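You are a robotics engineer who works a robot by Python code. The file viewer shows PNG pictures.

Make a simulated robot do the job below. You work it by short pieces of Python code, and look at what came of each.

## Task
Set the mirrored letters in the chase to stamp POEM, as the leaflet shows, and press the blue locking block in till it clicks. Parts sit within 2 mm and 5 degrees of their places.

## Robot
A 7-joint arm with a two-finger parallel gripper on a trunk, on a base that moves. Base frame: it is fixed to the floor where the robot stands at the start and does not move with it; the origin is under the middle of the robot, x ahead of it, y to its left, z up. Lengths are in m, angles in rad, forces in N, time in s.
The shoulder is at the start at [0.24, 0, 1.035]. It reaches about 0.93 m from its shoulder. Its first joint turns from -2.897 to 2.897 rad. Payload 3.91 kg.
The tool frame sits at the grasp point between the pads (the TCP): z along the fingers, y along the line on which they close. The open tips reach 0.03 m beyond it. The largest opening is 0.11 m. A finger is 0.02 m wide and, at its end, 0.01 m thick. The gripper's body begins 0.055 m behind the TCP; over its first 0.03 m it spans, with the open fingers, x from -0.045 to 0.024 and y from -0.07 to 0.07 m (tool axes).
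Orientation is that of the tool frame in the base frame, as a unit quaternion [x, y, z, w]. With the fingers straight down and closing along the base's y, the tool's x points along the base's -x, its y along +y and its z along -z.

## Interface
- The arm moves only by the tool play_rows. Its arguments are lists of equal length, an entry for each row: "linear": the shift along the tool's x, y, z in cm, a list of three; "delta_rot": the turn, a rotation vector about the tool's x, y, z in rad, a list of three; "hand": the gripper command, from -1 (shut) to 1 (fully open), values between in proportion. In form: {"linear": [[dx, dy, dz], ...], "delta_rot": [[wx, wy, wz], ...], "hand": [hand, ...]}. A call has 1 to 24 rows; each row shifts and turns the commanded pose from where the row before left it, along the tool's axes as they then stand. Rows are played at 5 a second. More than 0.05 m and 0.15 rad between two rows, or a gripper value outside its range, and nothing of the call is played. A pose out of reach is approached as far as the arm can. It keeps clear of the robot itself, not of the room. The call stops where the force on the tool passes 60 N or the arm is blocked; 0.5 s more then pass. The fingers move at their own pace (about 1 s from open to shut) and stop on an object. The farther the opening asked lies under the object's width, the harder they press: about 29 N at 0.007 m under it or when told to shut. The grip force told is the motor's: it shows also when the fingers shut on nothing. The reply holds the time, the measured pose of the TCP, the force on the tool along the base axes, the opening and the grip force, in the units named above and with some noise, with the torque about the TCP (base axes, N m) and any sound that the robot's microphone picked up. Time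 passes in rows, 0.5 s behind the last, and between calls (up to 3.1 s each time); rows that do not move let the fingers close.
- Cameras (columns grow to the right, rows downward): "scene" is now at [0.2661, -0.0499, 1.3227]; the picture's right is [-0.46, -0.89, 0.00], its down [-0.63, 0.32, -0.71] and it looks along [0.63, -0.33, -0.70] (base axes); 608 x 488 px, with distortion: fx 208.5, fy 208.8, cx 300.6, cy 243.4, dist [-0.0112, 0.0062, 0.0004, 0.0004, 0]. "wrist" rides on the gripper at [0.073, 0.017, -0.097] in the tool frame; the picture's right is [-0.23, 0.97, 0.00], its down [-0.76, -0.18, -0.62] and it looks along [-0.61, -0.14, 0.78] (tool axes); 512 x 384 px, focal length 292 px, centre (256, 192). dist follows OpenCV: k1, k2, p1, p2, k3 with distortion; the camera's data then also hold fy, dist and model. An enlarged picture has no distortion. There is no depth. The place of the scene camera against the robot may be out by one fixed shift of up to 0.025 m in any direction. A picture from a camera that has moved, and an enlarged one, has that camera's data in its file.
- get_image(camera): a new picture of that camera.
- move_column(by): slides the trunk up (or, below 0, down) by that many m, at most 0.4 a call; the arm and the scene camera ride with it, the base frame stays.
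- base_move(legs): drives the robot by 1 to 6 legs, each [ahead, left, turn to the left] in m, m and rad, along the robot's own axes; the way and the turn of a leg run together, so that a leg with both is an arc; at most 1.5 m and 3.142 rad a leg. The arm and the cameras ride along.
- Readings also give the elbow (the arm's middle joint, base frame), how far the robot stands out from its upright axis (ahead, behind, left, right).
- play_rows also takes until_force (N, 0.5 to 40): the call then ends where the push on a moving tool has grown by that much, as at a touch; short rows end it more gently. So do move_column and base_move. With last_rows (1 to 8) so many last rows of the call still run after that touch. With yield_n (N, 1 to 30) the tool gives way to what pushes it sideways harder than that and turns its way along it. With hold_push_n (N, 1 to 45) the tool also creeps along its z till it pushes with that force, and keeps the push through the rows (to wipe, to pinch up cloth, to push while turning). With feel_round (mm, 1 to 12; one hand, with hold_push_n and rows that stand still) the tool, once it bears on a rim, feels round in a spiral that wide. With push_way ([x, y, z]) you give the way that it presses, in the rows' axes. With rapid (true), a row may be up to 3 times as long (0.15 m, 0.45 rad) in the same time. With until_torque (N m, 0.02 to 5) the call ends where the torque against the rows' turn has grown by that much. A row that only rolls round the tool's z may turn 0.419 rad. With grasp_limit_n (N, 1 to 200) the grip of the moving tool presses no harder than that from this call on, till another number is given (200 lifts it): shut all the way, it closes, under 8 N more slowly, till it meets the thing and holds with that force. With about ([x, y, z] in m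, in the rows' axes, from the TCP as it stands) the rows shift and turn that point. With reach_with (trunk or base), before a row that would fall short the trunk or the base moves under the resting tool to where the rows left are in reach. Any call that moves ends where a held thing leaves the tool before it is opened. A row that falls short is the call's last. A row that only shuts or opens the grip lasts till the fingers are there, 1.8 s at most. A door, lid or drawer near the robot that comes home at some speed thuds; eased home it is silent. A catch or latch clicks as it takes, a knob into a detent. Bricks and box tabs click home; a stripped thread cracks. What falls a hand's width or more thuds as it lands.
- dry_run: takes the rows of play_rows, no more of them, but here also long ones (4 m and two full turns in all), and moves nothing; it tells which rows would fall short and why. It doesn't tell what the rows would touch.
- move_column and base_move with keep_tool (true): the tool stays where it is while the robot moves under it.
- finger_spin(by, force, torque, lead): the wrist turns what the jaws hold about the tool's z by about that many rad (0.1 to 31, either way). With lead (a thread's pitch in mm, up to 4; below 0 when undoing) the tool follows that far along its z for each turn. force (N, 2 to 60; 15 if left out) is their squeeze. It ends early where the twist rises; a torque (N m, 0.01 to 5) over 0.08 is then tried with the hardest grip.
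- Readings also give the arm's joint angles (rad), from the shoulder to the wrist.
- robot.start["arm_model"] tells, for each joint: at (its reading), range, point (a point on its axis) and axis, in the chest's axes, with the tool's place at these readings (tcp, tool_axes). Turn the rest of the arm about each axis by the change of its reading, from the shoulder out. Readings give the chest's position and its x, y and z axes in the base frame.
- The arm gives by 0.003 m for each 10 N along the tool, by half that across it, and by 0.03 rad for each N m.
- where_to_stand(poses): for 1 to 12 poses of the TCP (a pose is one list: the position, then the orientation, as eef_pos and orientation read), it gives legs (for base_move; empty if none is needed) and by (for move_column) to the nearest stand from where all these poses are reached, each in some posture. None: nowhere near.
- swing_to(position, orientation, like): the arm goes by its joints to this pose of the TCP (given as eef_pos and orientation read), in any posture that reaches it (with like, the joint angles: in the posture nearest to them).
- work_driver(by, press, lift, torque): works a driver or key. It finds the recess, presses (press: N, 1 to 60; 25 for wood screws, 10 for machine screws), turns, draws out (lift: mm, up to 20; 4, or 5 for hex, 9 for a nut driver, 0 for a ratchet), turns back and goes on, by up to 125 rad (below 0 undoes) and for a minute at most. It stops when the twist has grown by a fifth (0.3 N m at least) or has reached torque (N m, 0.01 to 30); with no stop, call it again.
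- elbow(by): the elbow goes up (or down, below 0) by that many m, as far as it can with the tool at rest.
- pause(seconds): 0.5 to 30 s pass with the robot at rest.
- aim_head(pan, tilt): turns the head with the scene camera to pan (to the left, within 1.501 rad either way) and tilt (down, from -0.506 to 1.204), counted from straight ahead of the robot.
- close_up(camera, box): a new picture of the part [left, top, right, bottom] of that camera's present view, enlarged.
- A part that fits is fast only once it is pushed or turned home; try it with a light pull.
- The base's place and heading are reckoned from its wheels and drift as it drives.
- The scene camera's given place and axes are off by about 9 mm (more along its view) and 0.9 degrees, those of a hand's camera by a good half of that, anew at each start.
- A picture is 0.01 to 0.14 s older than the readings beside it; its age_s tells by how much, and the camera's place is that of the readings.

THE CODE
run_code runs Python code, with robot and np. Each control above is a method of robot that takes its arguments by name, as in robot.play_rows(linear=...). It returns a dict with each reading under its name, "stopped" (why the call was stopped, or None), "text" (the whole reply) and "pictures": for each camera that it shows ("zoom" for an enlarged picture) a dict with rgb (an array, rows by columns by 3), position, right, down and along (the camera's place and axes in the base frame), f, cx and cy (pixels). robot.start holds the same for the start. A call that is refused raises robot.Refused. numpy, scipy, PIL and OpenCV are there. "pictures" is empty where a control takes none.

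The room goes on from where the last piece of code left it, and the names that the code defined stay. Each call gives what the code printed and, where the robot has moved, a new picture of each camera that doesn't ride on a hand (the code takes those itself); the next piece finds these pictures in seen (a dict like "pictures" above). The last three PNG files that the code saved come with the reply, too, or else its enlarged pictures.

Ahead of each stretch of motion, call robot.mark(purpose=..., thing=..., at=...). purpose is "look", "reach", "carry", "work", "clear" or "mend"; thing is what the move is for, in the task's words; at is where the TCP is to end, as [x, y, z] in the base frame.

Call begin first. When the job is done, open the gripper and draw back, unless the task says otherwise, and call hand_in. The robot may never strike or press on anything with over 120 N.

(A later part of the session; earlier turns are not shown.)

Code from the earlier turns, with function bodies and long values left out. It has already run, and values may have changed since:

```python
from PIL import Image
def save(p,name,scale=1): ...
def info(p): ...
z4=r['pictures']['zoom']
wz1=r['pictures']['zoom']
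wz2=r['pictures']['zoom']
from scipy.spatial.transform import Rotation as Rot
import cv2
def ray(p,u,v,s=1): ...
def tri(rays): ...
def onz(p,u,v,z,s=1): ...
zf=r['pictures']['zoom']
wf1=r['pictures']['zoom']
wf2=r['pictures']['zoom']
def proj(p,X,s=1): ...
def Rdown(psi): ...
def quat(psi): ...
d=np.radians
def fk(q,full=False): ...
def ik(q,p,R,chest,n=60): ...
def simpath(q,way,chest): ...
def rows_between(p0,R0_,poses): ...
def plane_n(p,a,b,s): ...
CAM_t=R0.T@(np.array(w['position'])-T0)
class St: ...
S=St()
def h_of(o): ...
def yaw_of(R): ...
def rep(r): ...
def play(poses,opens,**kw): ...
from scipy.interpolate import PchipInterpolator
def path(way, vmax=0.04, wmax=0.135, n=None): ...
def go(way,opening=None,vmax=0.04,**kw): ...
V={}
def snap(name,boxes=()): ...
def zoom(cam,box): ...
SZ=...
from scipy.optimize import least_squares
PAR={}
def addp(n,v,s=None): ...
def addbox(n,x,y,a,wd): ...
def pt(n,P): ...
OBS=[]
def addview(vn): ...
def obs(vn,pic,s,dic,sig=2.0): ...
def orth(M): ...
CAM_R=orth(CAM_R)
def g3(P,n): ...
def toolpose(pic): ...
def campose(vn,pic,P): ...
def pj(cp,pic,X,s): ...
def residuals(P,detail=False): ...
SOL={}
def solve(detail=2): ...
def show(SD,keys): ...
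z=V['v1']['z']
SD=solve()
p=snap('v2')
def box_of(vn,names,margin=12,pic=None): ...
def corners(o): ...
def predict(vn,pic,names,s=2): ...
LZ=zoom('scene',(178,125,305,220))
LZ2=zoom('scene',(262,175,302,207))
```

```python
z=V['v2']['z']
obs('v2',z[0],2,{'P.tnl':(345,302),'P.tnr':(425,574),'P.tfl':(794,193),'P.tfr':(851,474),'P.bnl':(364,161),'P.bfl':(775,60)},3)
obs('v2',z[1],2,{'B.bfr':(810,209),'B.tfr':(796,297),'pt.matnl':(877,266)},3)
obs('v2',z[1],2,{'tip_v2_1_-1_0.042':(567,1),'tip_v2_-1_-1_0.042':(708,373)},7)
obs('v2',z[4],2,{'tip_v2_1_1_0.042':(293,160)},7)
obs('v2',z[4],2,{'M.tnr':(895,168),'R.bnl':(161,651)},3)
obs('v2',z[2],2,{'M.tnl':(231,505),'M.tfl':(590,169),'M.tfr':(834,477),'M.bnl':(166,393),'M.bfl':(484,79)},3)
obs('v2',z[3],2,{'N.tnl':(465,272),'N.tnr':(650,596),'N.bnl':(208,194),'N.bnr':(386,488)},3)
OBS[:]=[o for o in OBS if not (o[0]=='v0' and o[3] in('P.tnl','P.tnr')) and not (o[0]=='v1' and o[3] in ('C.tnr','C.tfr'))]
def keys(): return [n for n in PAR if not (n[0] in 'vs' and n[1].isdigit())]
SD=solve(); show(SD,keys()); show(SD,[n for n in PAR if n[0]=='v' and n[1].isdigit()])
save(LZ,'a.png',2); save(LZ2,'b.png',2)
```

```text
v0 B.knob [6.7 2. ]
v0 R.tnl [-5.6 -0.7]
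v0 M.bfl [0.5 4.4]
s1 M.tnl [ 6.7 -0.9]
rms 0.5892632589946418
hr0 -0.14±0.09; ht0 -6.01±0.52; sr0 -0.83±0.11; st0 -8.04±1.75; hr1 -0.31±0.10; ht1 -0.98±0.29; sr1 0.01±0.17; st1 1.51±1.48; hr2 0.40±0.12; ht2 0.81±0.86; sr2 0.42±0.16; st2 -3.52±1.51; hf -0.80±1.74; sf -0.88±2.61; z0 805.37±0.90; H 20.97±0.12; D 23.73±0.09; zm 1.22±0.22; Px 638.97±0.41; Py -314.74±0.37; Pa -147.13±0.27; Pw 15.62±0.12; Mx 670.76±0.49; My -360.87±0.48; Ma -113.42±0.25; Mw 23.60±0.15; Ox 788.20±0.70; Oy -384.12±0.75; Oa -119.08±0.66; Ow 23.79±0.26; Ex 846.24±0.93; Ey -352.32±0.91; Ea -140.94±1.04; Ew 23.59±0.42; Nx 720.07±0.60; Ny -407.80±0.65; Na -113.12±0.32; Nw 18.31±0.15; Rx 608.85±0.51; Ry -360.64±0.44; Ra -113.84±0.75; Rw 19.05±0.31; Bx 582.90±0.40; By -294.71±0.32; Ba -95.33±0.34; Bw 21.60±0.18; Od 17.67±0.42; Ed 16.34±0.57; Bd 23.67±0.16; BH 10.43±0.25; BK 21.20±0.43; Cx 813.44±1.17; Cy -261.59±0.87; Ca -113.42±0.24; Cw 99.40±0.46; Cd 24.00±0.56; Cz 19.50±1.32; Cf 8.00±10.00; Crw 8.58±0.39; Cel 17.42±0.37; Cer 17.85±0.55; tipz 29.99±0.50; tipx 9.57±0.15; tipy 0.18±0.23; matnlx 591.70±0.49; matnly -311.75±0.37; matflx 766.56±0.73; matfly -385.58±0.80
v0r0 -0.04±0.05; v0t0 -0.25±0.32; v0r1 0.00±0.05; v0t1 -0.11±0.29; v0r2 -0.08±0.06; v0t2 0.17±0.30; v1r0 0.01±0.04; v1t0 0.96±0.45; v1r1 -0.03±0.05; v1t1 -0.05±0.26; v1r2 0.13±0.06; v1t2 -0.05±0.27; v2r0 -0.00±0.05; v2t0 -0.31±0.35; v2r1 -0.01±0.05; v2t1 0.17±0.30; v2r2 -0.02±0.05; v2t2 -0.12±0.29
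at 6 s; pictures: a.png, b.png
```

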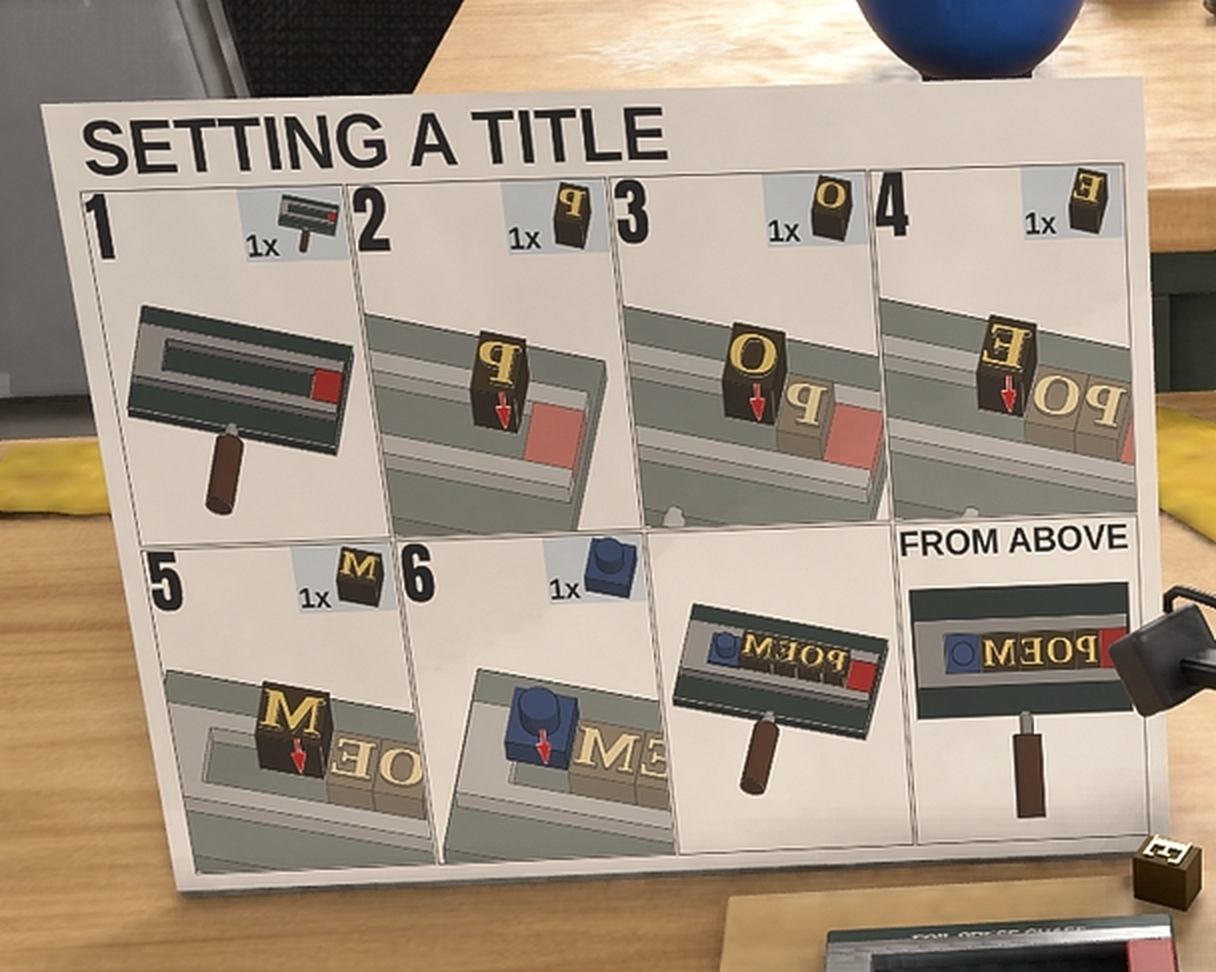

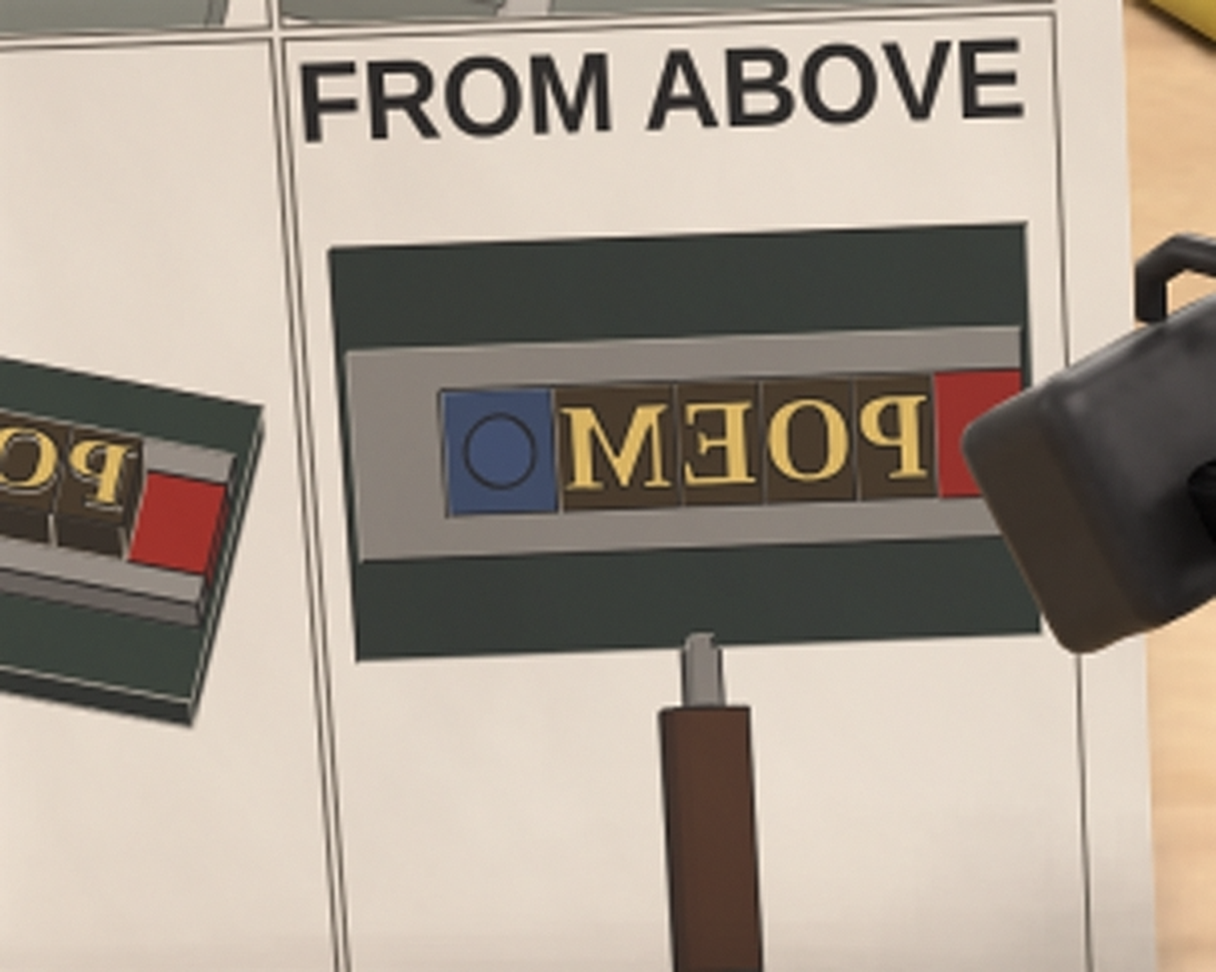

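```python
obs('v1',V['v1']['z'][0],2,{'C.bfl':(826,391)},3)
obs('s0',z4,1.7,{'C.bfl':(226,300)},3)
SD=solve(); show(SD,[k for k in keys() if k[0] in 'CzP'])
def overlay(vn,pic,segs,name,s=2,gamma=1.0):
    im=cv2.resize(np.asarray(pic['rgb']).astype(np.uint8),None,fx=s,fy=s,interpolation=cv2.INTER_CUBIC)
    if gamma!=1: im=(255*(im/255.)**gamma).astype(np.uint8)
    cp=campose(vn,pic,SOL)
    for a,b,col in segs:
        A=pj(cp,pic,pt(a,SOL) if isinstance(a,str) else a,s); B=pj(cp,pic,pt(b,SOL) if isinstance(b,str) else b,s)
        cv2.line(im,tuple(int(x*16) for x in A),tuple(int(x*16) for x in B),col,1,cv2.LINE_AA,4)
    Image.fromarray(im).save(name)
def loop(o,l,col): 
    c=[o+'.'+l+x for x in ('nl','nr','fr','fl')]; return [(c[i],c[(i+1)%4],col) for i in range(4)]
segs=loop('C','t',(0,255,0))+loop('C','b',(255,0,255))+loop('C','o',(0,128,255))
overlay('v1',V['v1']['z'][0],segs,'a.png',2.5,0.7); overlay('s0',z4,segs,'b.png',2.2,0.7)
```

```text
v0 B.knob [6.7 2. ]
v0 R.tnl [-5.6 -0.7]
v0 M.bfl [0.5 4.4]
s1 M.tnl [ 6.7 -0.9]
rms 0.5930355756950519
z0 805.35±0.90; zm 1.21±0.22; Px 638.97±0.41; Py -314.74±0.37; Pa -147.13±0.27; Pw 15.62±0.12; Cx 813.59±1.16; Cy -261.73±0.86; Ca -113.45±0.24; Cw 99.26±0.45; Cd 24.09±0.56; Cz 19.38±1.31; Cf 12.29±1.54; Crw 8.55±0.39; Cel 17.58±0.35; Cer 17.88±0.54
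at 6 s; pictures: a.png, b.png
```

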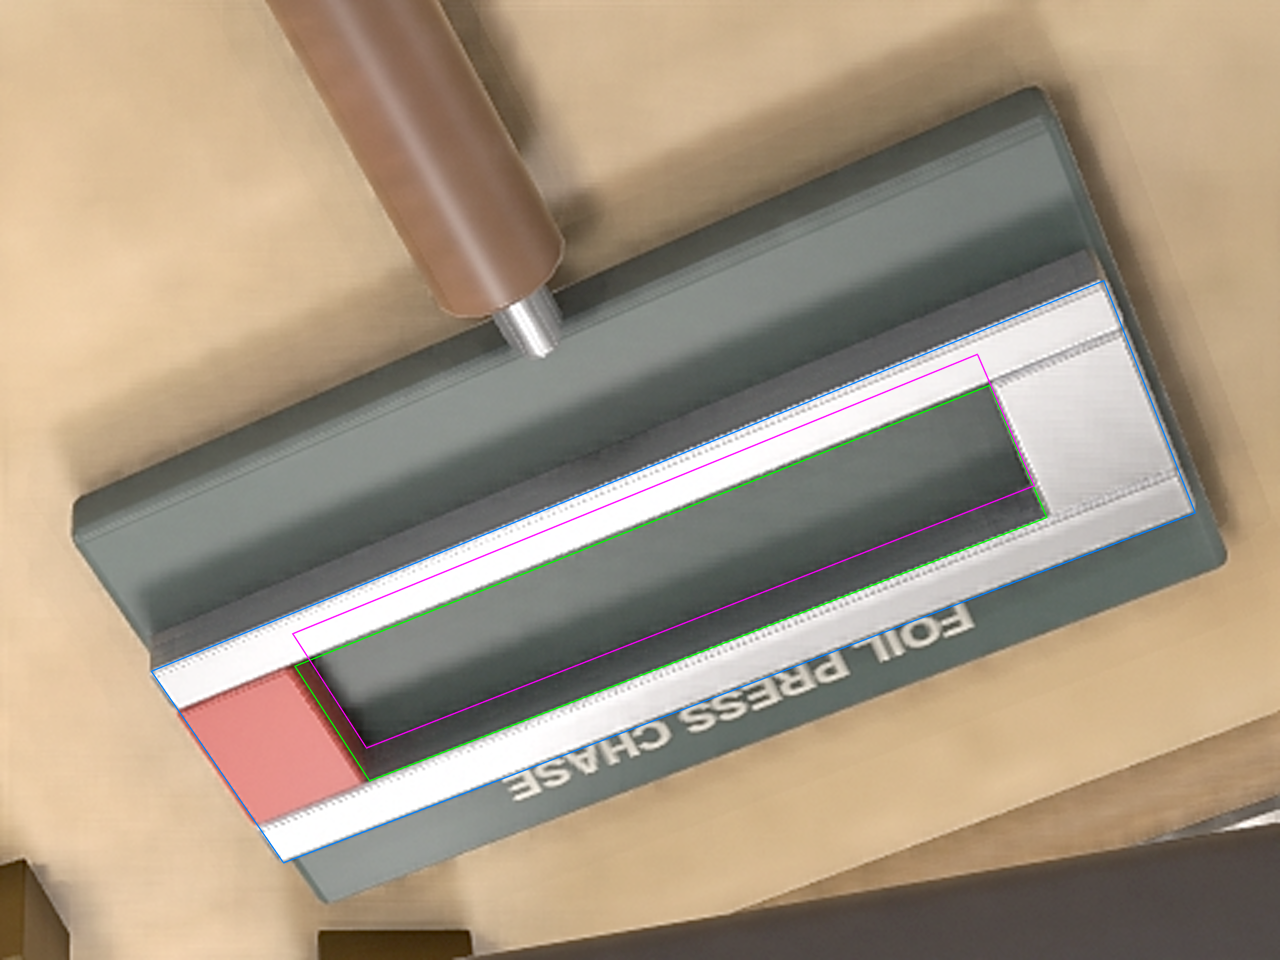

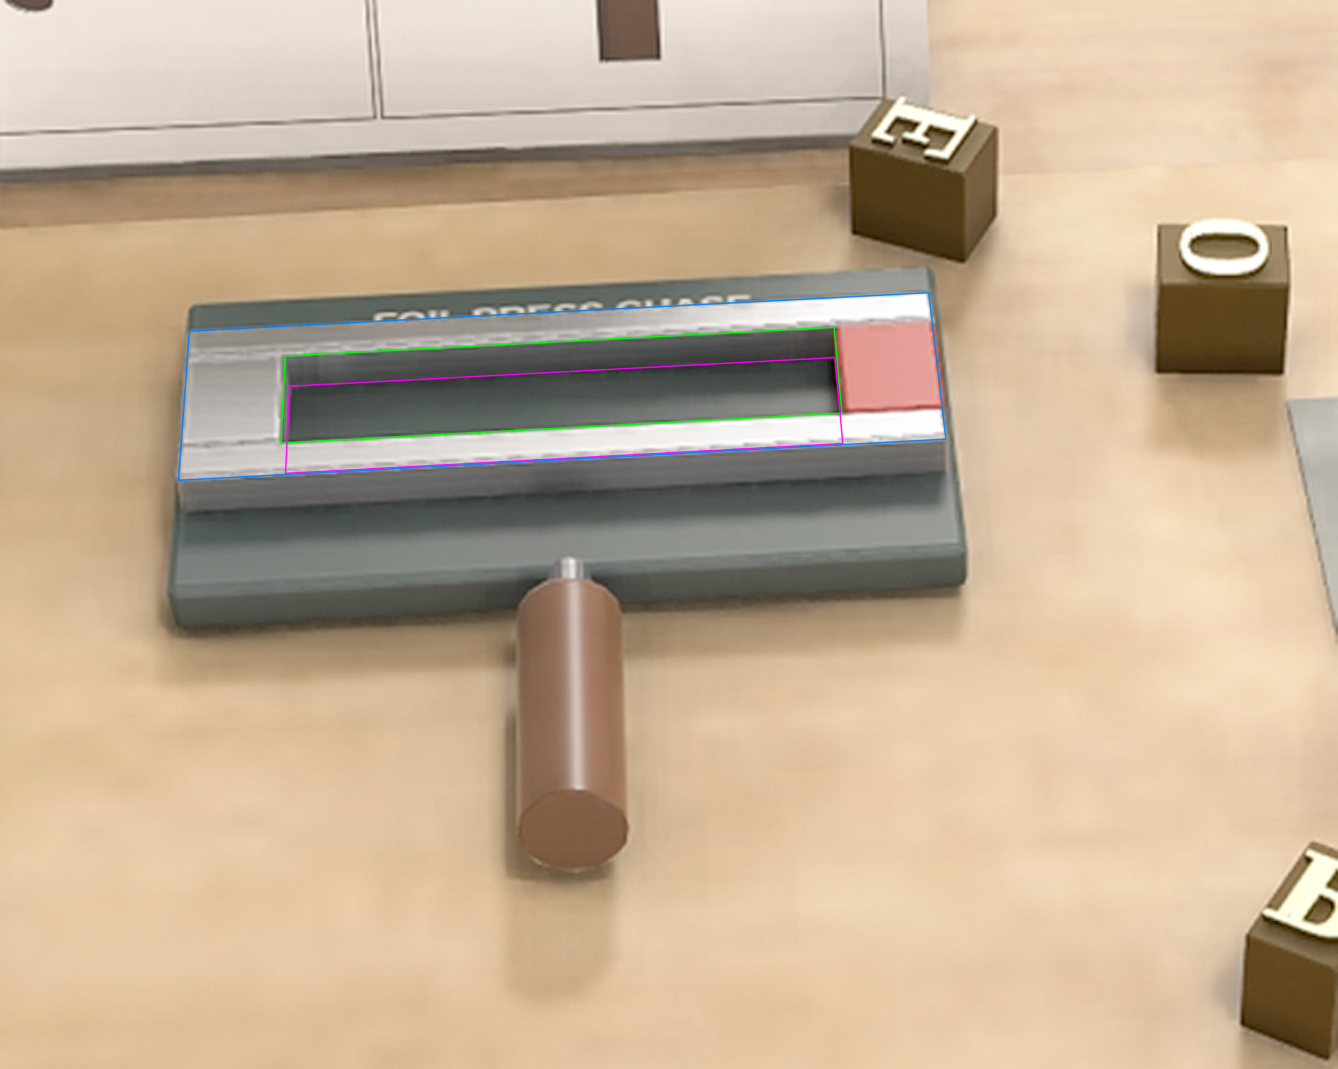

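```python
def sync():
    pic=robot.get_image(camera='wrist')['pictures']['wrist']; S.p,S.R=toolpose(pic)
    y=yaw_of(S.R); S.psi=y+360*np.round((S.psi-y)/360); return pic
def now():
    pic=robot.get_image(camera='wrist')['pictures']['wrist']; p,R=toolpose(pic)
    print('  cam-pose',p,'err',np.round((p-S.p)*1000,2),'yaw %.2f'%yaw_of(R),'tilt',np.round(np.degrees(R[:2,2]),2)); return p,R
sync()
tgt=np.array([SOL['Px'],SOL['Py'],SOL['z0']+0.0115+0.03])
robot.mark(purpose='reach',thing='letter P',at=tgt.tolist())
ps=path([(tgt+[0,0,0.02],32.9),(tgt,32.9)],vmax=0.015)
r=play(ps+[ps[-1]]*3,[0.042]*(len(ps)-1)+[0.036]+[0.016]*3)
now()
p=snap('v3',[(200,90,320,180)]); save(p,'a.png',2); save(V['v3']['z'][0],'b.png',2); predict('v3',V['v3']['z'][0],corners('P'))
```

```text
t 7.8 pos [0.6365, -0.3135, 0.8462] err [-2.5  1.2 -0.7] yaw 33.25 rot err deg [-0.12 -0.39  0.34] F [0.7, 0.7, 0.7] T [-0.01, -0.01, 0.03] open 0.0235 28.7 stopped None
  q [1.559, 1.761, -1.684, 1.792, -1.41, 1.415, -0.37] elbow [0.2781, -0.3531, 1.1002] chest [0.1408, -0.0005, 1.0357]
  cam-pose [ 0.6371 -0.3135  0.8475] err [-1.92  1.2   0.61] yaw 33.26 tilt [ 0.26 -0.17]
{'P.tnl': (261, 385), 'P.tnr': (339, 629), 'P.tfl': (706, 289), 'P.tfr': (755, 546), 'P.bnl': (284, 219), 'P.bnr': (352, 447), 'P.bfl': (679, 130), 'P.bfr': (724, 369)}
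at 8 s; pictures: scene, a.png, b.png
```

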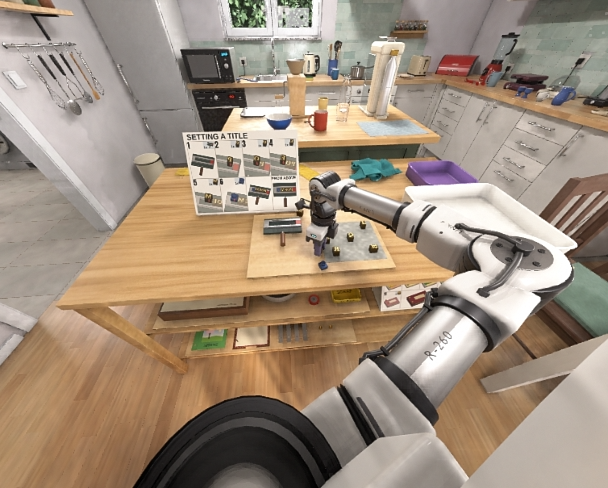

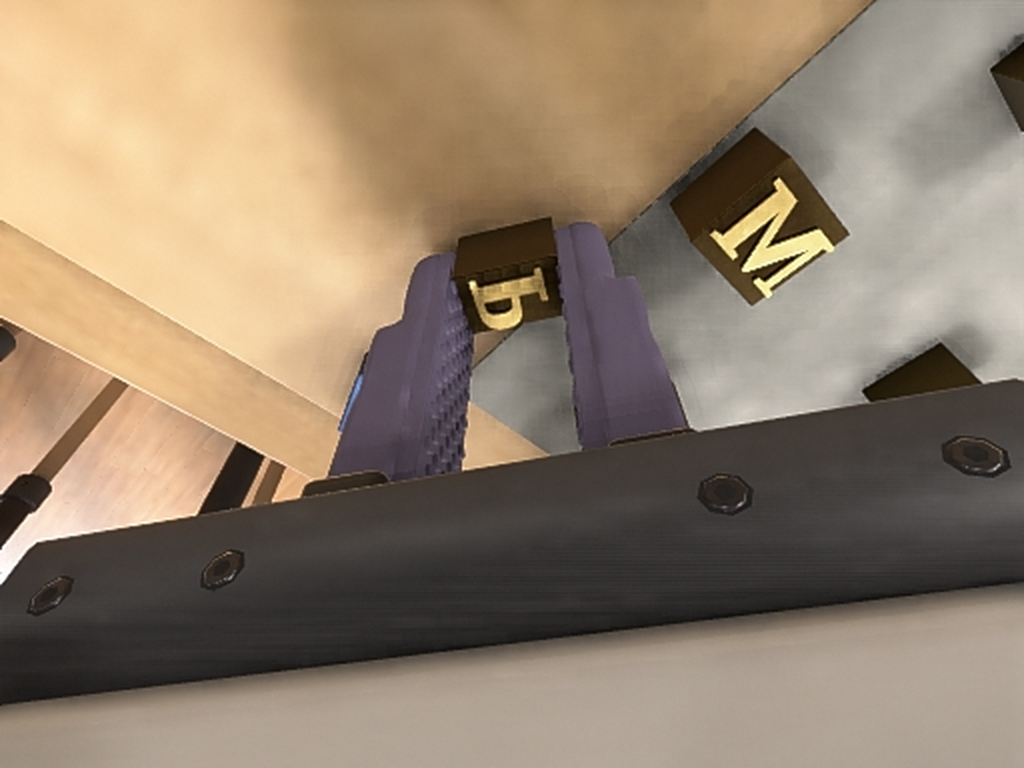

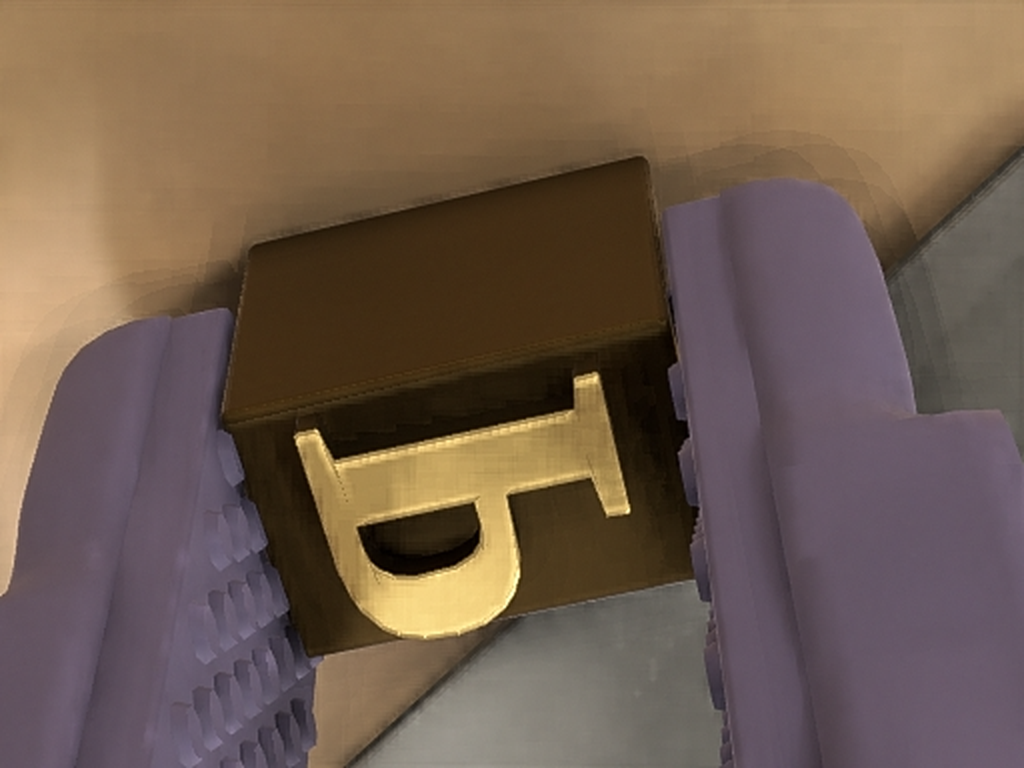

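```python
# persistent commanded pose, by integrating the rows that were sent
pm,Rm=toolpose(V['v2']['full']); Rc=Rdown(d(33)); pc=np.array([0.635,-0.311,0.895])
S.p=pc+Rc@Rm.T@(tgt-pm); S.R=Rc@Rm.T@Rdown(d(32.9)); S.psi=yaw_of(S.R)
print(S.p,S.psi); now()
V['v3']['z'].append(zoom('wrist',(320,55,455,157))); save(V['v3']['z'][1],'a.png',2); predict('v3',V['v3']['z'][1],corners('M'))
```

```text
[ 0.6353 -0.3135  0.8469] 33.25521602372389
  cam-pose [ 0.6371 -0.3135  0.8475] err [ 1.71 -0.08  0.59] yaw 33.26 tilt [ 0.26 -0.17]
{'M.tnl': (216, 471), 'M.tnr': (445, 718), 'M.tfl': (595, 156), 'M.tfr': (813, 450), 'M.bnl': (134, 333), 'M.bnr': (344, 563), 'M.bfl': (458, 46), 'M.bfr': (661, 314)}
at 8 s; pictures: a.png
```

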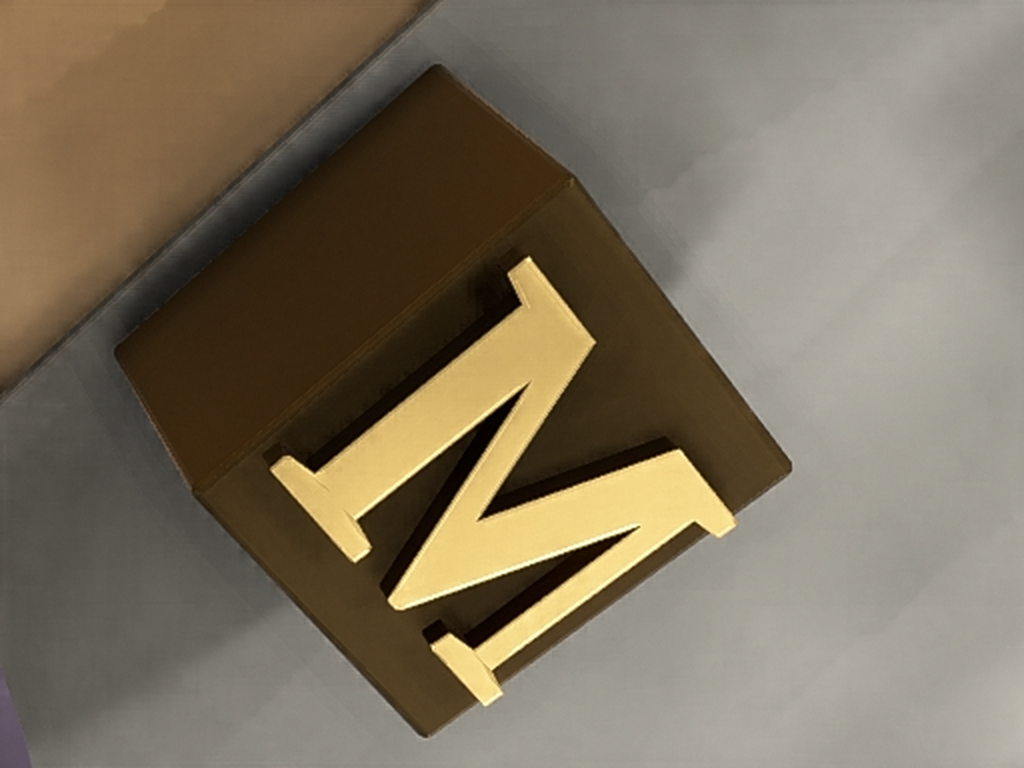

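```python
z=V['v3']['z']
obs('v3',z[1],2,{'M.tnl':(194,490),'M.tfl':(573,178),'M.tfr':(794,467),'M.tnr':(424,740),'M.bnl':(113,351),'M.bfl':(437,62)},3)
addbox('P1',SOL['Px'],SOL['Py'],-147,.016)
obs('v3',z[0],2,{'P1.tnl':(221,421),'P1.tfl':(669,322),'P1.bnl':(248,246),'P1.bfl':(646,154),'P1.tnr':(306,659)},3)
obs('v3',z[0],2,{'tip_v3_1_-1_0.0235':(232,307),'tip_v3_1_1_0.0235':(663,210)},7)
def addview(vn):
    for i in range(3): addp(vn+'r%d'%i,0,d(0.1)); addp(vn+'t%d'%i,0,0.0008)
for vn in ('v0','v1','v2','v3'): addview(vn)
SD=solve(); show(SD,keys()); show(SD,[n for n in PAR if n[0]=='v' and n[1].isdigit()])
def true_tool(vn):
    tp,Rt=toolpose(V[vn]['full']); return tp+g3(SOL,vn+'t'),Rot.from_rotvec(g3(SOL,vn+'r')).as_matrix()@Rt
tp,Rt=true_tool('v3')
print('P bottom centre in tool',Rt.T@(np.array([SOL['P1x'],SOL['P1y'],SOL['z0']])-tp)*1000,'yaw rel',np.degrees(SOL['P1a'])+180-yaw_of(Rt))
```

```text
v0 B.knob [6.8 2.3]
v0 R.tnl [-5.4 -0.4]
v0 M.bfl [0.6 4.1]
s1 M.tnl [ 6.7 -0.9]
rms 0.5597558802834987
hr0 -0.12±0.11; ht0 -5.49±0.49; sr0 -0.83±0.13; st0 -8.11±1.82; hr1 -0.18±0.13; ht1 -1.24±0.34; sr1 -0.14±0.17; st1 0.42±1.68; hr2 0.34±0.12; ht2 -0.05±0.84; sr2 0.37±0.16; st2 -2.88±1.79; hf -0.45±1.78; sf 0.06±2.59; z0 807.38±1.08; H 20.94±0.12; D 23.64±0.10; zm 1.22±0.21; Px 638.89±0.60; Py -313.48±0.65; Pa -147.01±0.27; Pw 15.54±0.12; Mx 670.60±0.66; My -359.30±0.78; Ma -113.28±0.22; Mw 23.44±0.14; Ox 787.62±0.88; Oy -382.17±1.01; Oa -118.97±0.66; Ow 23.68±0.26; Ex 845.48±1.09; Ey -350.40±1.11; Ea -140.84±1.05; Ew 23.51±0.42; Nx 719.79±0.76; Ny -405.91±0.95; Na -112.95±0.32; Nw 18.23±0.15; Rx 608.92±0.67; Ry -359.27±0.74; Ra -113.85±0.74; Rw 19.00±0.31; Bx 583.01±0.59; By -293.71±0.60; Ba -95.15±0.35; Bw 21.50±0.19; Od 17.61±0.42; Ed 16.26±0.56; Bd 23.60±0.16; BH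 10.35±0.25; BK 21.10±0.43; Cx 812.54±1.31; Cy -260.23±1.00; Ca -113.38±0.24; Cw 98.80±0.48; Cd 23.93±0.56; Cz 19.52±1.33; Cf 12.45±1.56; Crw 8.51±0.39; Cel 17.51±0.34; Cer 17.80±0.55; tipz 30.00±0.50; tipx 9.63±0.14; tipy 0.41±0.20; matnlx 591.88±0.67; matnly -310.63±0.65; matflx 766.08±0.88; matfly -383.67±1.04; P1x 638.32±0.64; P1y -313.21±0.65; P1a -146.55±0.43; P1w 15.44±0.26
v0r0 -0.05±0.09; v0t0 -0.13±0.71; v0r1 -0.03±0.09; v0t1 -0.37±0.71; v0r2 -0.10±0.08; v0t2 0.69±0.75; v1r0 0.02±0.09; v1t0 1.03±0.64; v1r1 0.00±0.09; v1t1 -0.24±0.56; v1r2 0.14±0.08; v1t2 -0.01±0.59; v2r0 0.01±0.09; v2t0 -1.23±0.62; v2r1 -0.03±0.09; v2t1 1.09±0.61; v2r2 -0.01±0.08; v2t2 0.12±0.57; v3r0 -0.02±0.10; v3t0 0.26±0.61; v3r1 0.02±0.10; v3t1 -0.31±0.59; v3r2 -0.00±0.10; v3t2 -0.83±0.64
P bottom centre in tool [ 1.126  -0.1688 39.2574] yaw rel 0.19463173129826572
at 8 s; pictures: none, as the robot has not moved
```

```python
OFF=np.array([0.0017,-0.0003,0.0006])
def cframe():
    a=SOL['Ca']; return np.array([SOL['Cx'],SOL['Cy'],0]),np.array([np.cos(a),np.sin(a),0]),np.array([-np.sin(a),np.cos(a),0]),np.degrees(a)
def path(way,vmax=0.04,wmax=0.135,n=None):
    P=np.array([np.r_[S.p,S.psi]]+[np.r_[p,a] for p,a in way],float)
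    seg=np.maximum(np.linalg.norm(np.diff(P[:,:3],axis=0),axis=1)/vmax,np.abs(d(np.diff(P[:,3])))/wmax)
    seg=np.maximum(seg,1e-3); s=np.r_[0,np.cumsum(seg)]; f=PchipInterpolator(s,P)
    N=n or max(2,int(np.ceil(s[-1]))+1)
    while True:
        wt=np.ones(N)
        if N>=6: wt[0]=0.5; wt[-2]=0.65; wt[-1]=0.3
        elif N>=3: wt[0]=wt[-1]=0.5
        Q=f(np.r_[0,np.cumsum(wt)]/wt.sum()*s[-1])
        if np.linalg.norm(np.diff(Q[:,:3],axis=0),axis=1).max()<0.049 and np.abs(d(np.diff(Q[:,3]))).max()<0.147: break
        N+=1
    return [(q[:3],q[3]) for q in Q[1:]]
C0,U,Vv,CA=cframe()
hov=C0+U*0.0370+[0,0,0.8755]
robot.mark(purpose='carry',thing='letter P',at=(C0+U*0.040+[0,0,0.858]).tolist())
p0=S.p.copy()
ps=path([(p0+[0.002,0,0.035],24),(np.array([0.715,-0.31,0.902]),-42),(hov-OFF+[-0.006,0,0.012],-105),(hov-OFF,CA)],vmax=0.03,wmax=0.145)
print(len(ps)); print(np.array([np.r_[p,a] for p,a in ps]))
ps=ps+[ps[-1]]*min(1,24-len(ps))
r=play(ps,[0.016]*len(ps)); now()
p=snap('v4',[(190,40,350,160)]); save(p,'a.png',2); save(V['v4']['z'][0],'b.png',2); predict('v4',V['v4']['z'][0],['C.tnr','C.tfr','C.onr','C.ofr'])
```

```text
20
[[   0.6359   -0.3135    0.8646   29.4799]
 [   0.6381   -0.3135    0.8834   21.8124]
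 [   0.6429   -0.3134    0.8884   13.9945]
 [   0.6503   -0.3131    0.8924    6.0889]
 [   0.6597   -0.3128    0.8956   -1.8837]
 [   0.6705   -0.3124    0.8981   -9.9025]
 [   0.682    -0.3119    0.8999  -17.9469]
 [   0.6936   -0.3113    0.9011  -25.9962]
 [   0.7049   -0.3107    0.9018  -34.0297]
 [   0.715    -0.31      0.902   -42.0268]
 [   0.7248   -0.3088    0.9018  -49.9989]
 [   0.735    -0.3066    0.9011  -57.971 ]
 [   0.7455   -0.304     0.8999  -65.9431]
 [   0.7558   -0.3011    0.8983  -73.9152]
 [   0.7658   -0.2983    0.8962  -81.8874]
 [   0.7751   -0.296     0.8935  -89.8595]
 [   0.7836   -0.2944    0.8903  -97.8316]
 [   0.7908   -0.2939    0.8864 -105.8037]
 [   0.7946   -0.2939    0.879  -110.9856]
 [   0.7962   -0.2939    0.8749 -113.3772]]
t 12.3 pos [0.7981, -0.2923, 0.8747] err [ 1.9  1.6 -0.2] yaw -113.26 rot err deg [-0.22  0.13  0.12] F [-0.8, -0.2, 0.1] T [-0.02, -0.01, -0.03] open 0.0235 28.2 stopped None
  q [1.052, 1.881, -1.908, 1.216, -1.159, 1.382, 2.047] elbow [0.4387, -0.2826, 1.1357] chest [0.1408, -0.0005, 1.0357]
  cam-pose [ 0.7975 -0.2928  0.8754] err [1.32 1.09 0.47] yaw -113.29 tilt [-0.12 -0.04]
{'C.tnr': (523, 338), 'C.tfr': (232, 406), 'C.onr': (589, 74), 'C.ofr': (55, 209)}
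at 12 s; pictures: scene, a.png, b.png
```

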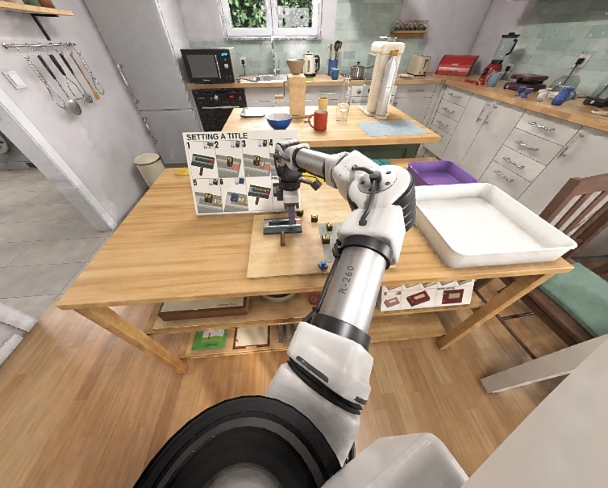

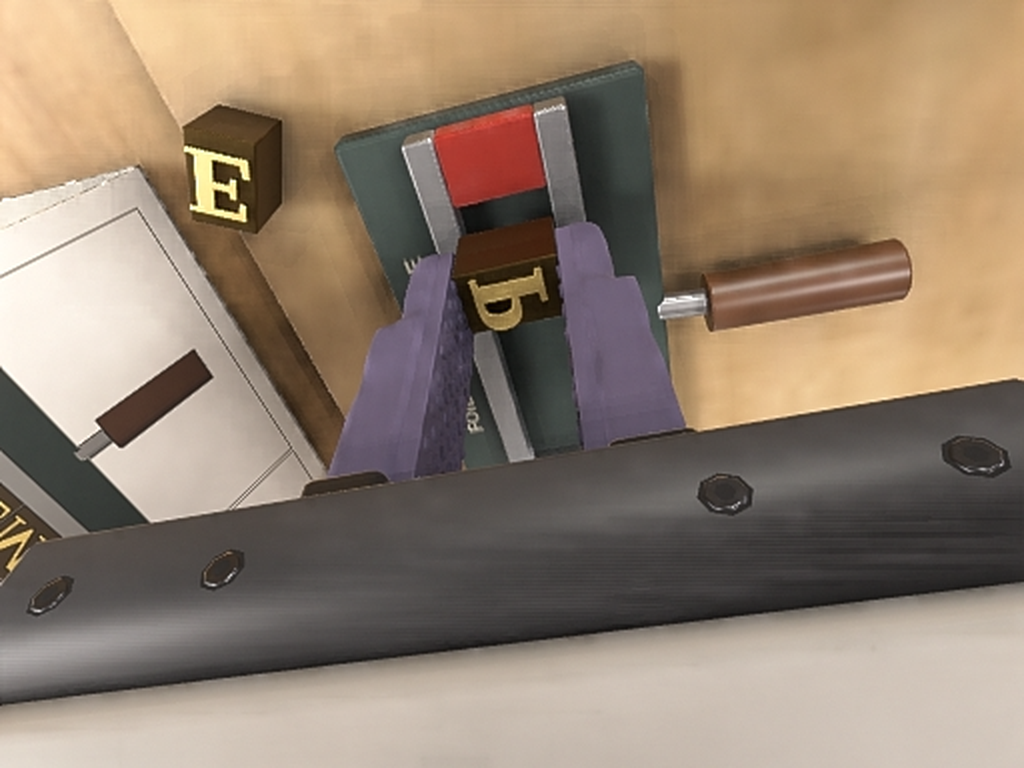

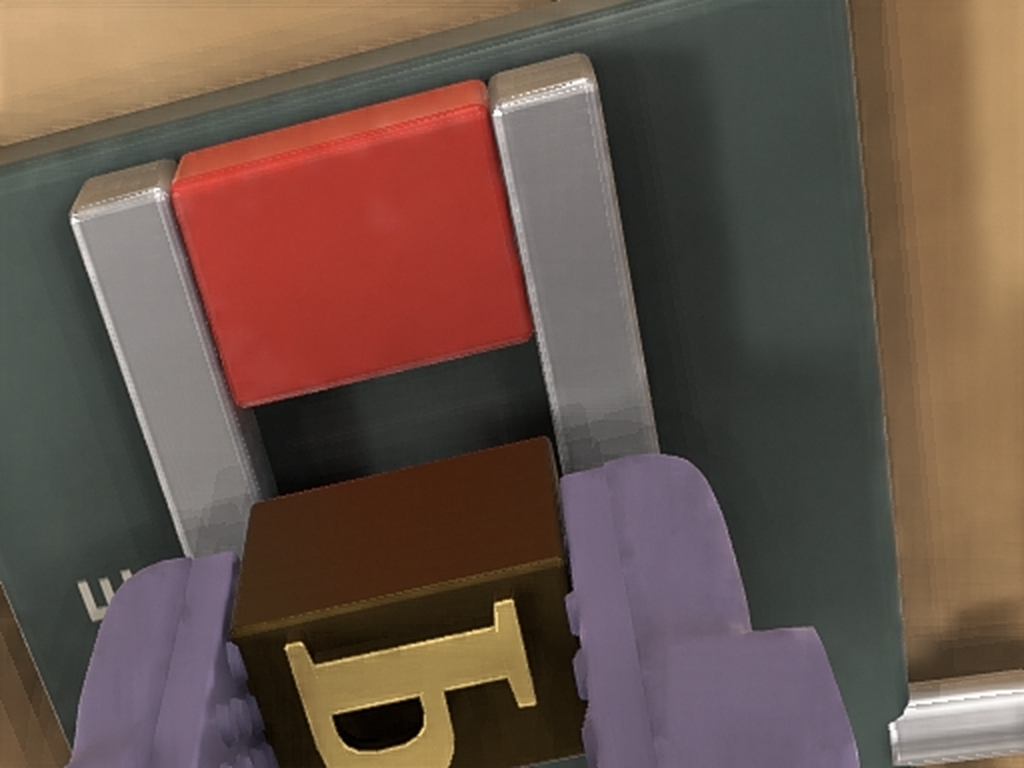

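```python
V['v4']['z']+=[zoom('wrist',(212,70,298,134)),zoom('wrist',(60,42,172,126)),zoom('wrist',(205,150,321,237))]
z=V['v4']['z']
for n,zz in zip('abc',z[1:]):
    im=(255*(np.asarray(zz['rgb'])/255.)**0.7).astype(np.uint8); Image.fromarray(im).resize((1024,768),Image.LANCZOS).save(n+'.png')
predict('v4',z[2],corners('E'))
```

```text
{'E.tnl': (616, 675), 'E.tnr': (606, 262), 'E.tfl': (318, 609), 'E.tfr': (276, 182), 'E.bnl': (729, 538), 'E.bnr': (730, 156), 'E.bfl': (462, 476), 'E.bfr': (438, 82)}
at 12 s; pictures: a.png, b.png, c.png
```

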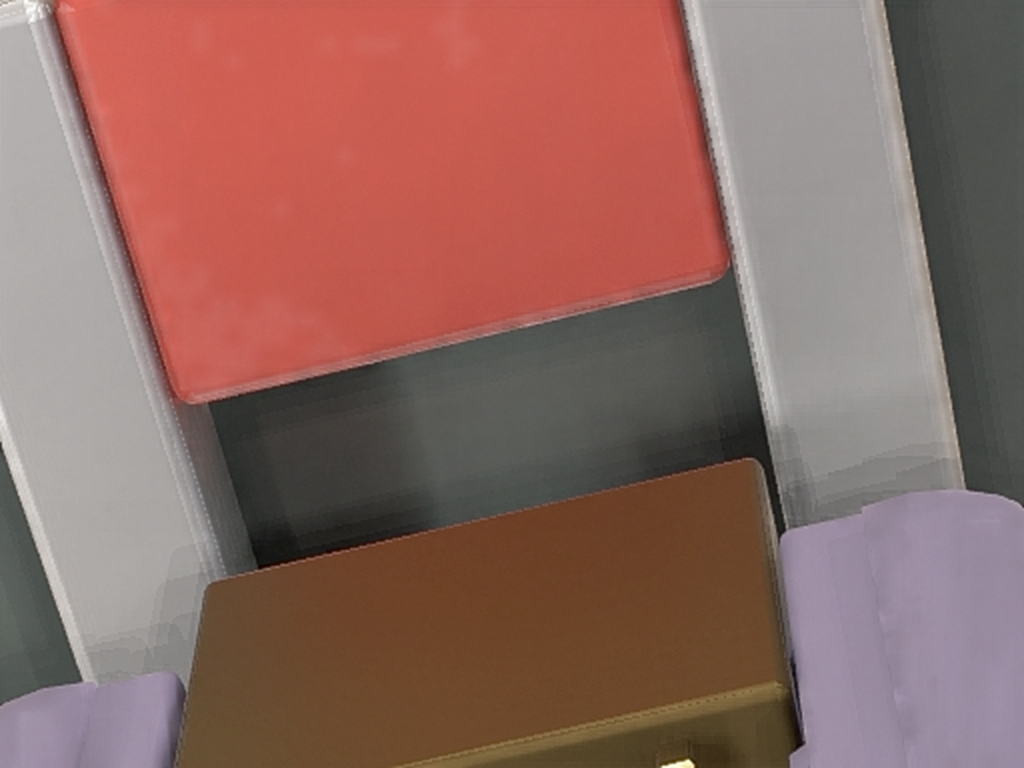

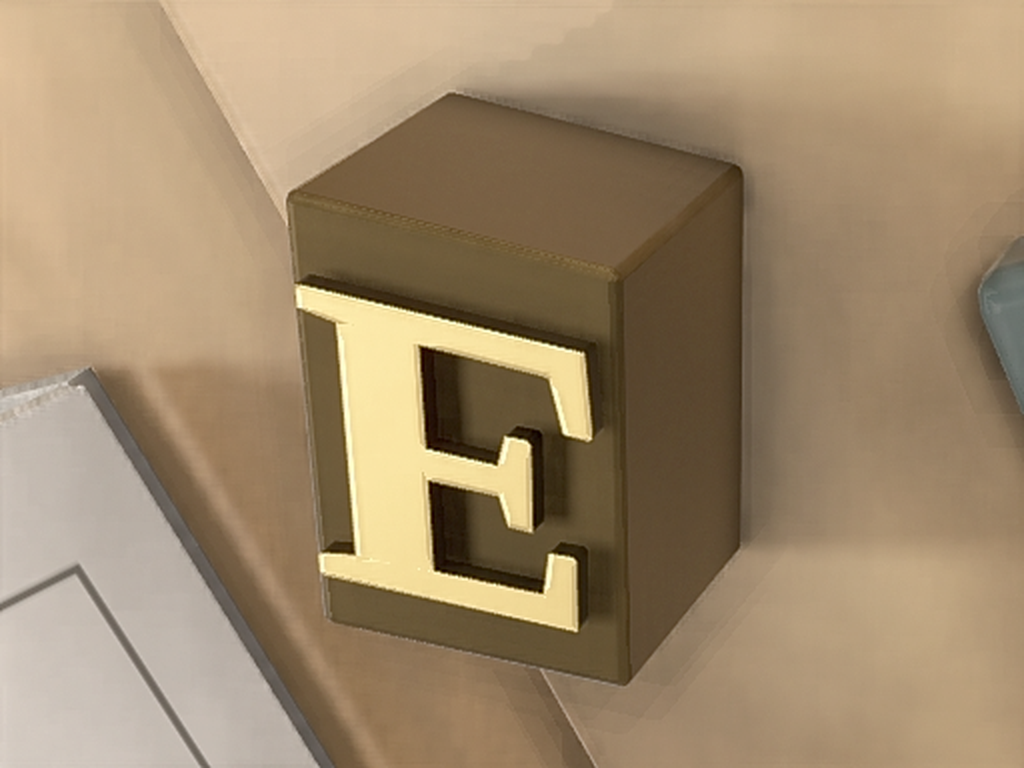

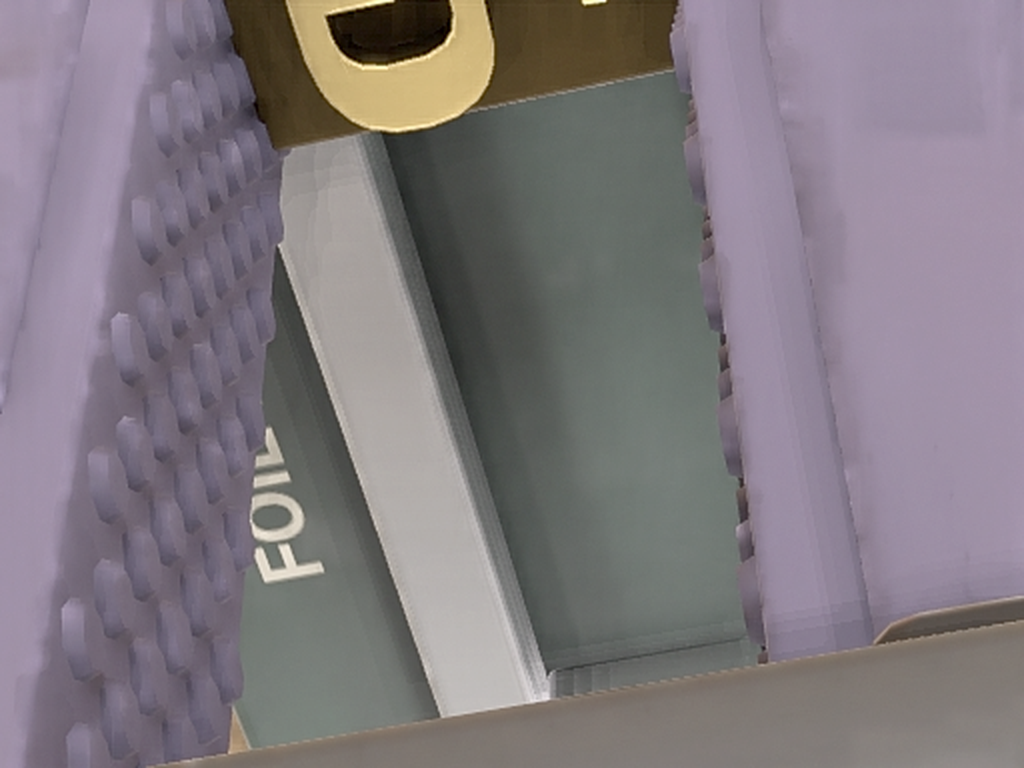

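```python
LOBS=[]
def lobs(vn,pic,s,a,b,pts,sig=3):
    if vn+'r0' not in PAR: addview(vn)
    for u,v in pts: LOBS.append((vn,pic,s,a,b,u,v,sig))
_res0=residuals
def residuals(P,detail=False):
    out=_res0(P,detail); cache={}
    for vn,pic,s,a,b,u,v,sig in LOBS:
        if vn not in cache: cache[vn]=campose(vn,pic,P)
        t,Rc,_=cache[vn]; cp=(t,Rc,pic['f']*(1+P['sf' if vn.startswith('s') else 'hf']))
        A=pj(cp,pic,pt(a,P),s); B=pj(cp,pic,pt(b,P),s); n=(B-A)/np.linalg.norm(B-A)
        e=n[0]*(v-A[1])-n[1]*(u-A[0])
        if detail and abs(e)>detail*sig: print(vn,a,b,(u,v),round(e,1))
        out.append(e/sig)
    return out
z=V['v4']['z']
lobs('v4',z[1],2,'C.tnl','C.tnr',[(684,0),(736,280),(786,528)])
lobs('v4',z[1],2,'C.onl','C.onr',[(886,0),(966,488)])
lobs('v4',z[1],2,'C.ofl','C.ofr',[(0,441),(80,682)],4)
lobs('v4',z[1],2,'C.bfl','C.bfr',[(208,404),(257,567)])
lobs('v4',z[1],2,'C.tnr','C.tfr',[(200,406),(715,282)],4)
lobs('v4',z[1],2,'C.tfl','C.tfr',[(57,10),(176,398)],5)
lobs('v4',z[3],2,'C.ofl','C.ofr',[(279,252),(440,716)])
lobs('v4',z[3],2,'C.bfl','C.bfr',[(385,136),(548,668)])
lobs('v4',z[3],2,'C.bfl','C.bnl',[(550,671),(745,638)])
obs('v4',z[0],2,{'C.onr':(599,86),'C.ofr':(70,217)},4)
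obs('v4',z[2],2,{'E.tnl':(626,687),'E.tnr':(618,276),'E.tfl':(328,620),'E.tfr':(286,195),'E.bnl':(741,546),'E.bnr':(743,164),'E.bfr':(451,91)},3)
SD=solve(); show(SD,keys()); show(SD,[n for n in PAR if n[0]=='v' and n[1].isdigit()])
tp,Rt=true_tool('v3'); hP=Rt.T@(np.array([SOL['P1x'],SOL['P1y'],SOL['z0']])-tp); print('in hand',hP*1000,np.degrees(SOL['P1a'])+180-yaw_of(Rt))
def in_chase(X):
    C0,U,Vv,CA=cframe(); X=np.asarray(X)-C0; return np.round(np.array([SOL['Cw']/2-X@U,X@Vv,X[2]-SOL['z0']-SOL['Cz']])*1000,2)
tp,Rt=true_tool('v4'); print('P foot: from stop, across, over rail',in_chase(tp+Rt@hP),'yaw rel',yaw_of(Rt)-np.degrees(SOL['Ca']))
cp=campose('v4',z[1],SOL)
for sy in(-1,1): print(pj(cp,z[1],tp+Rt@(hP+[SOL['Pw']/2,sy*SOL['D']/2,0]),2))
```

```text
v0 B.knob [6.7 2.3]
v0 R.tnl [-5.5 -0.3]
v0 M.bfl [0.6 4.1]
s1 M.tnl [ 6.7 -1. ]
rms 0.5602970094680239
hr0 -0.13±0.09; ht0 -5.43±0.42; sr0 -0.82±0.11; st0 -8.26±1.72; hr1 -0.18±0.11; ht1 -1.20±0.31; sr1 -0.19±0.15; st1 0.06±1.54; hr2 0.32±0.11; ht2 -0.12±0.79; sr2 0.34±0.14; st2 -2.90±1.74; hf -0.38±1.75; sf 0.19±2.56; z0 807.72±0.96; H 20.98±0.12; D 23.62±0.10; zm 1.20±0.21; Px 638.86±0.48; Py -313.27±0.51; Pa -146.96±0.26; Pw 15.52±0.12; Mx 670.58±0.52; My -359.03±0.59; Ma -113.25±0.21; Mw 23.41±0.14; Ox 787.51±0.68; Oy -381.76±0.68; Oa -118.93±0.66; Ow 23.66±0.26; Ex 845.39±0.74; Ey -349.95±0.68; Ea -140.87±0.30; Ew 23.50±0.18; Nx 719.75±0.61; Ny -405.56±0.70; Na -112.91±0.31; Nw 18.22±0.15; Rx 608.93±0.56; Ry -359.05±0.61; Ra -113.79±0.74; Rw 18.98±0.31; Bx 583.00±0.50; By -293.56±0.52; Ba -95.10±0.33; Bw 21.48±0.19; Od 17.60±0.41; Ed 16.33±0.15; Bd 23.58±0.16; BH 10.36±0.25; BK 21.10±0.43; Cx 812.10±0.62; Cy -259.94±0.57; Ca -113.31±0.16; Cw 98.89±0.38; Cd 24.59±0.15; Cz 19.67±0.51; Cf 12.21±0.63; Crw 8.04±0.10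; Cel 17.51±0.33; Cer 17.36±0.22; tipz 30.00±0.50; tipx 9.64±0.13; tipy 0.43±0.18; matnlx 591.85±0.57; matnly -310.45±0.55; matflx 766.00±0.72; matfly -383.32±0.78; P1x 638.32±0.53; P1y -313.01±0.52; P1a -146.51±0.42; P1w 15.41±0.26
v0r0 -0.04±0.08; v0t0 -0.13±0.70; v0r1 -0.02±0.08; v0t1 -0.43±0.71; v0r2 -0.08±0.08; v0t2 0.56±0.72; v1r0 0.03±0.08; v1t0 1.03±0.61; v1r1 0.01±0.09; v1t1 -0.15±0.54; v1r2 0.17±0.08; v1t2 -0.02±0.56; v2r0 0.01±0.09; v2t0 -1.34±0.56; v2r1 -0.04±0.09; v2t1 1.24±0.53; v2r2 0.00±0.08; v2t2 0.28±0.52; v3r0 -0.02±0.10; v3t0 0.15±0.55; v3r1 0.02±0.10; v3t1 -0.15±0.51; v3r2 -0.00±0.10; v3t2 -0.67±0.59; v4r0 0.02±0.09; v4t0 0.16±0.61; v4r1 -0.03±0.10; v4t1 -0.27±0.65; v4r2 -0.03±0.09; v4t2 -0.15±0.62
in hand [ 1.2404 -0.1489 39.0844] 0.22921952209433272
P foot: from stop, across, over rail [12.03 -0.08  8.75] yaw rel -0.017214616178364395
[205.9069 583.708 ]
[757.7131 458.6559]
at 12 s; pictures: none, as the robot has not moved
```

```python
C0,U,Vv,CA=cframe(); Z=np.array([0,0,1.])
def steps(ds,opens=None,**kw):
    # ds: list of (du,dv,dz) in mm along the chase, from the commanded pose
    C0,U,Vv,CA=cframe(); p=S.p.copy(); ps=[]
    for s_ in ds:
        p=p+(U*s_[0]+Vv*s_[1]+Z*s_[2])/1000; ps.append((p.copy(),S.psi))
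    return play(ps,opens or [S.open]*len(ps),**kw)
r=steps([(1.0,0,-2.5),(1.2,0.05,-3),(0.5,0,-1.5),(0,0,-0.5),(0,0,0)],until_force=3); now()
p=snap('v5',[(205,66,305,141),(205,150,321,237)])
def gshow(zz,n,g=0.7):
    im=(255*(np.asarray(zz['rgb'])/255.)**g).astype(np.uint8); Image.fromarray(im).resize((zz['rgb'].shape[1]*2,zz['rgb'].shape[0]*2),Image.LANCZOS).save(n)
gshow(V['v5']['z'][0],'a.png'); gshow(V['v5']['z'][1],'b.png')
```

```text
t 13.5 pos [0.7957, -0.2969, 0.8679] err [ 0.6 -0.5  0.5] yaw -113.10 rot err deg [-0.22  0.13  0.28] F [-0.6, -0.4, -0.7] T [-0.03, 0.03, -0.01] open 0.0235 28.8 stopped None
  q [1.056, 1.871, -1.915, 1.215, -1.166, 1.374, 2.039] elbow [0.4378, -0.2838, 1.1291] chest [0.1408, -0.0005, 1.0357]
  cam-pose [ 0.7953 -0.2967  0.8677] err [ 0.13 -0.33  0.26] yaw -113.11 tilt [-0.18 -0.2 ]
at 14 s; pictures: scene, a.png, b.png
```

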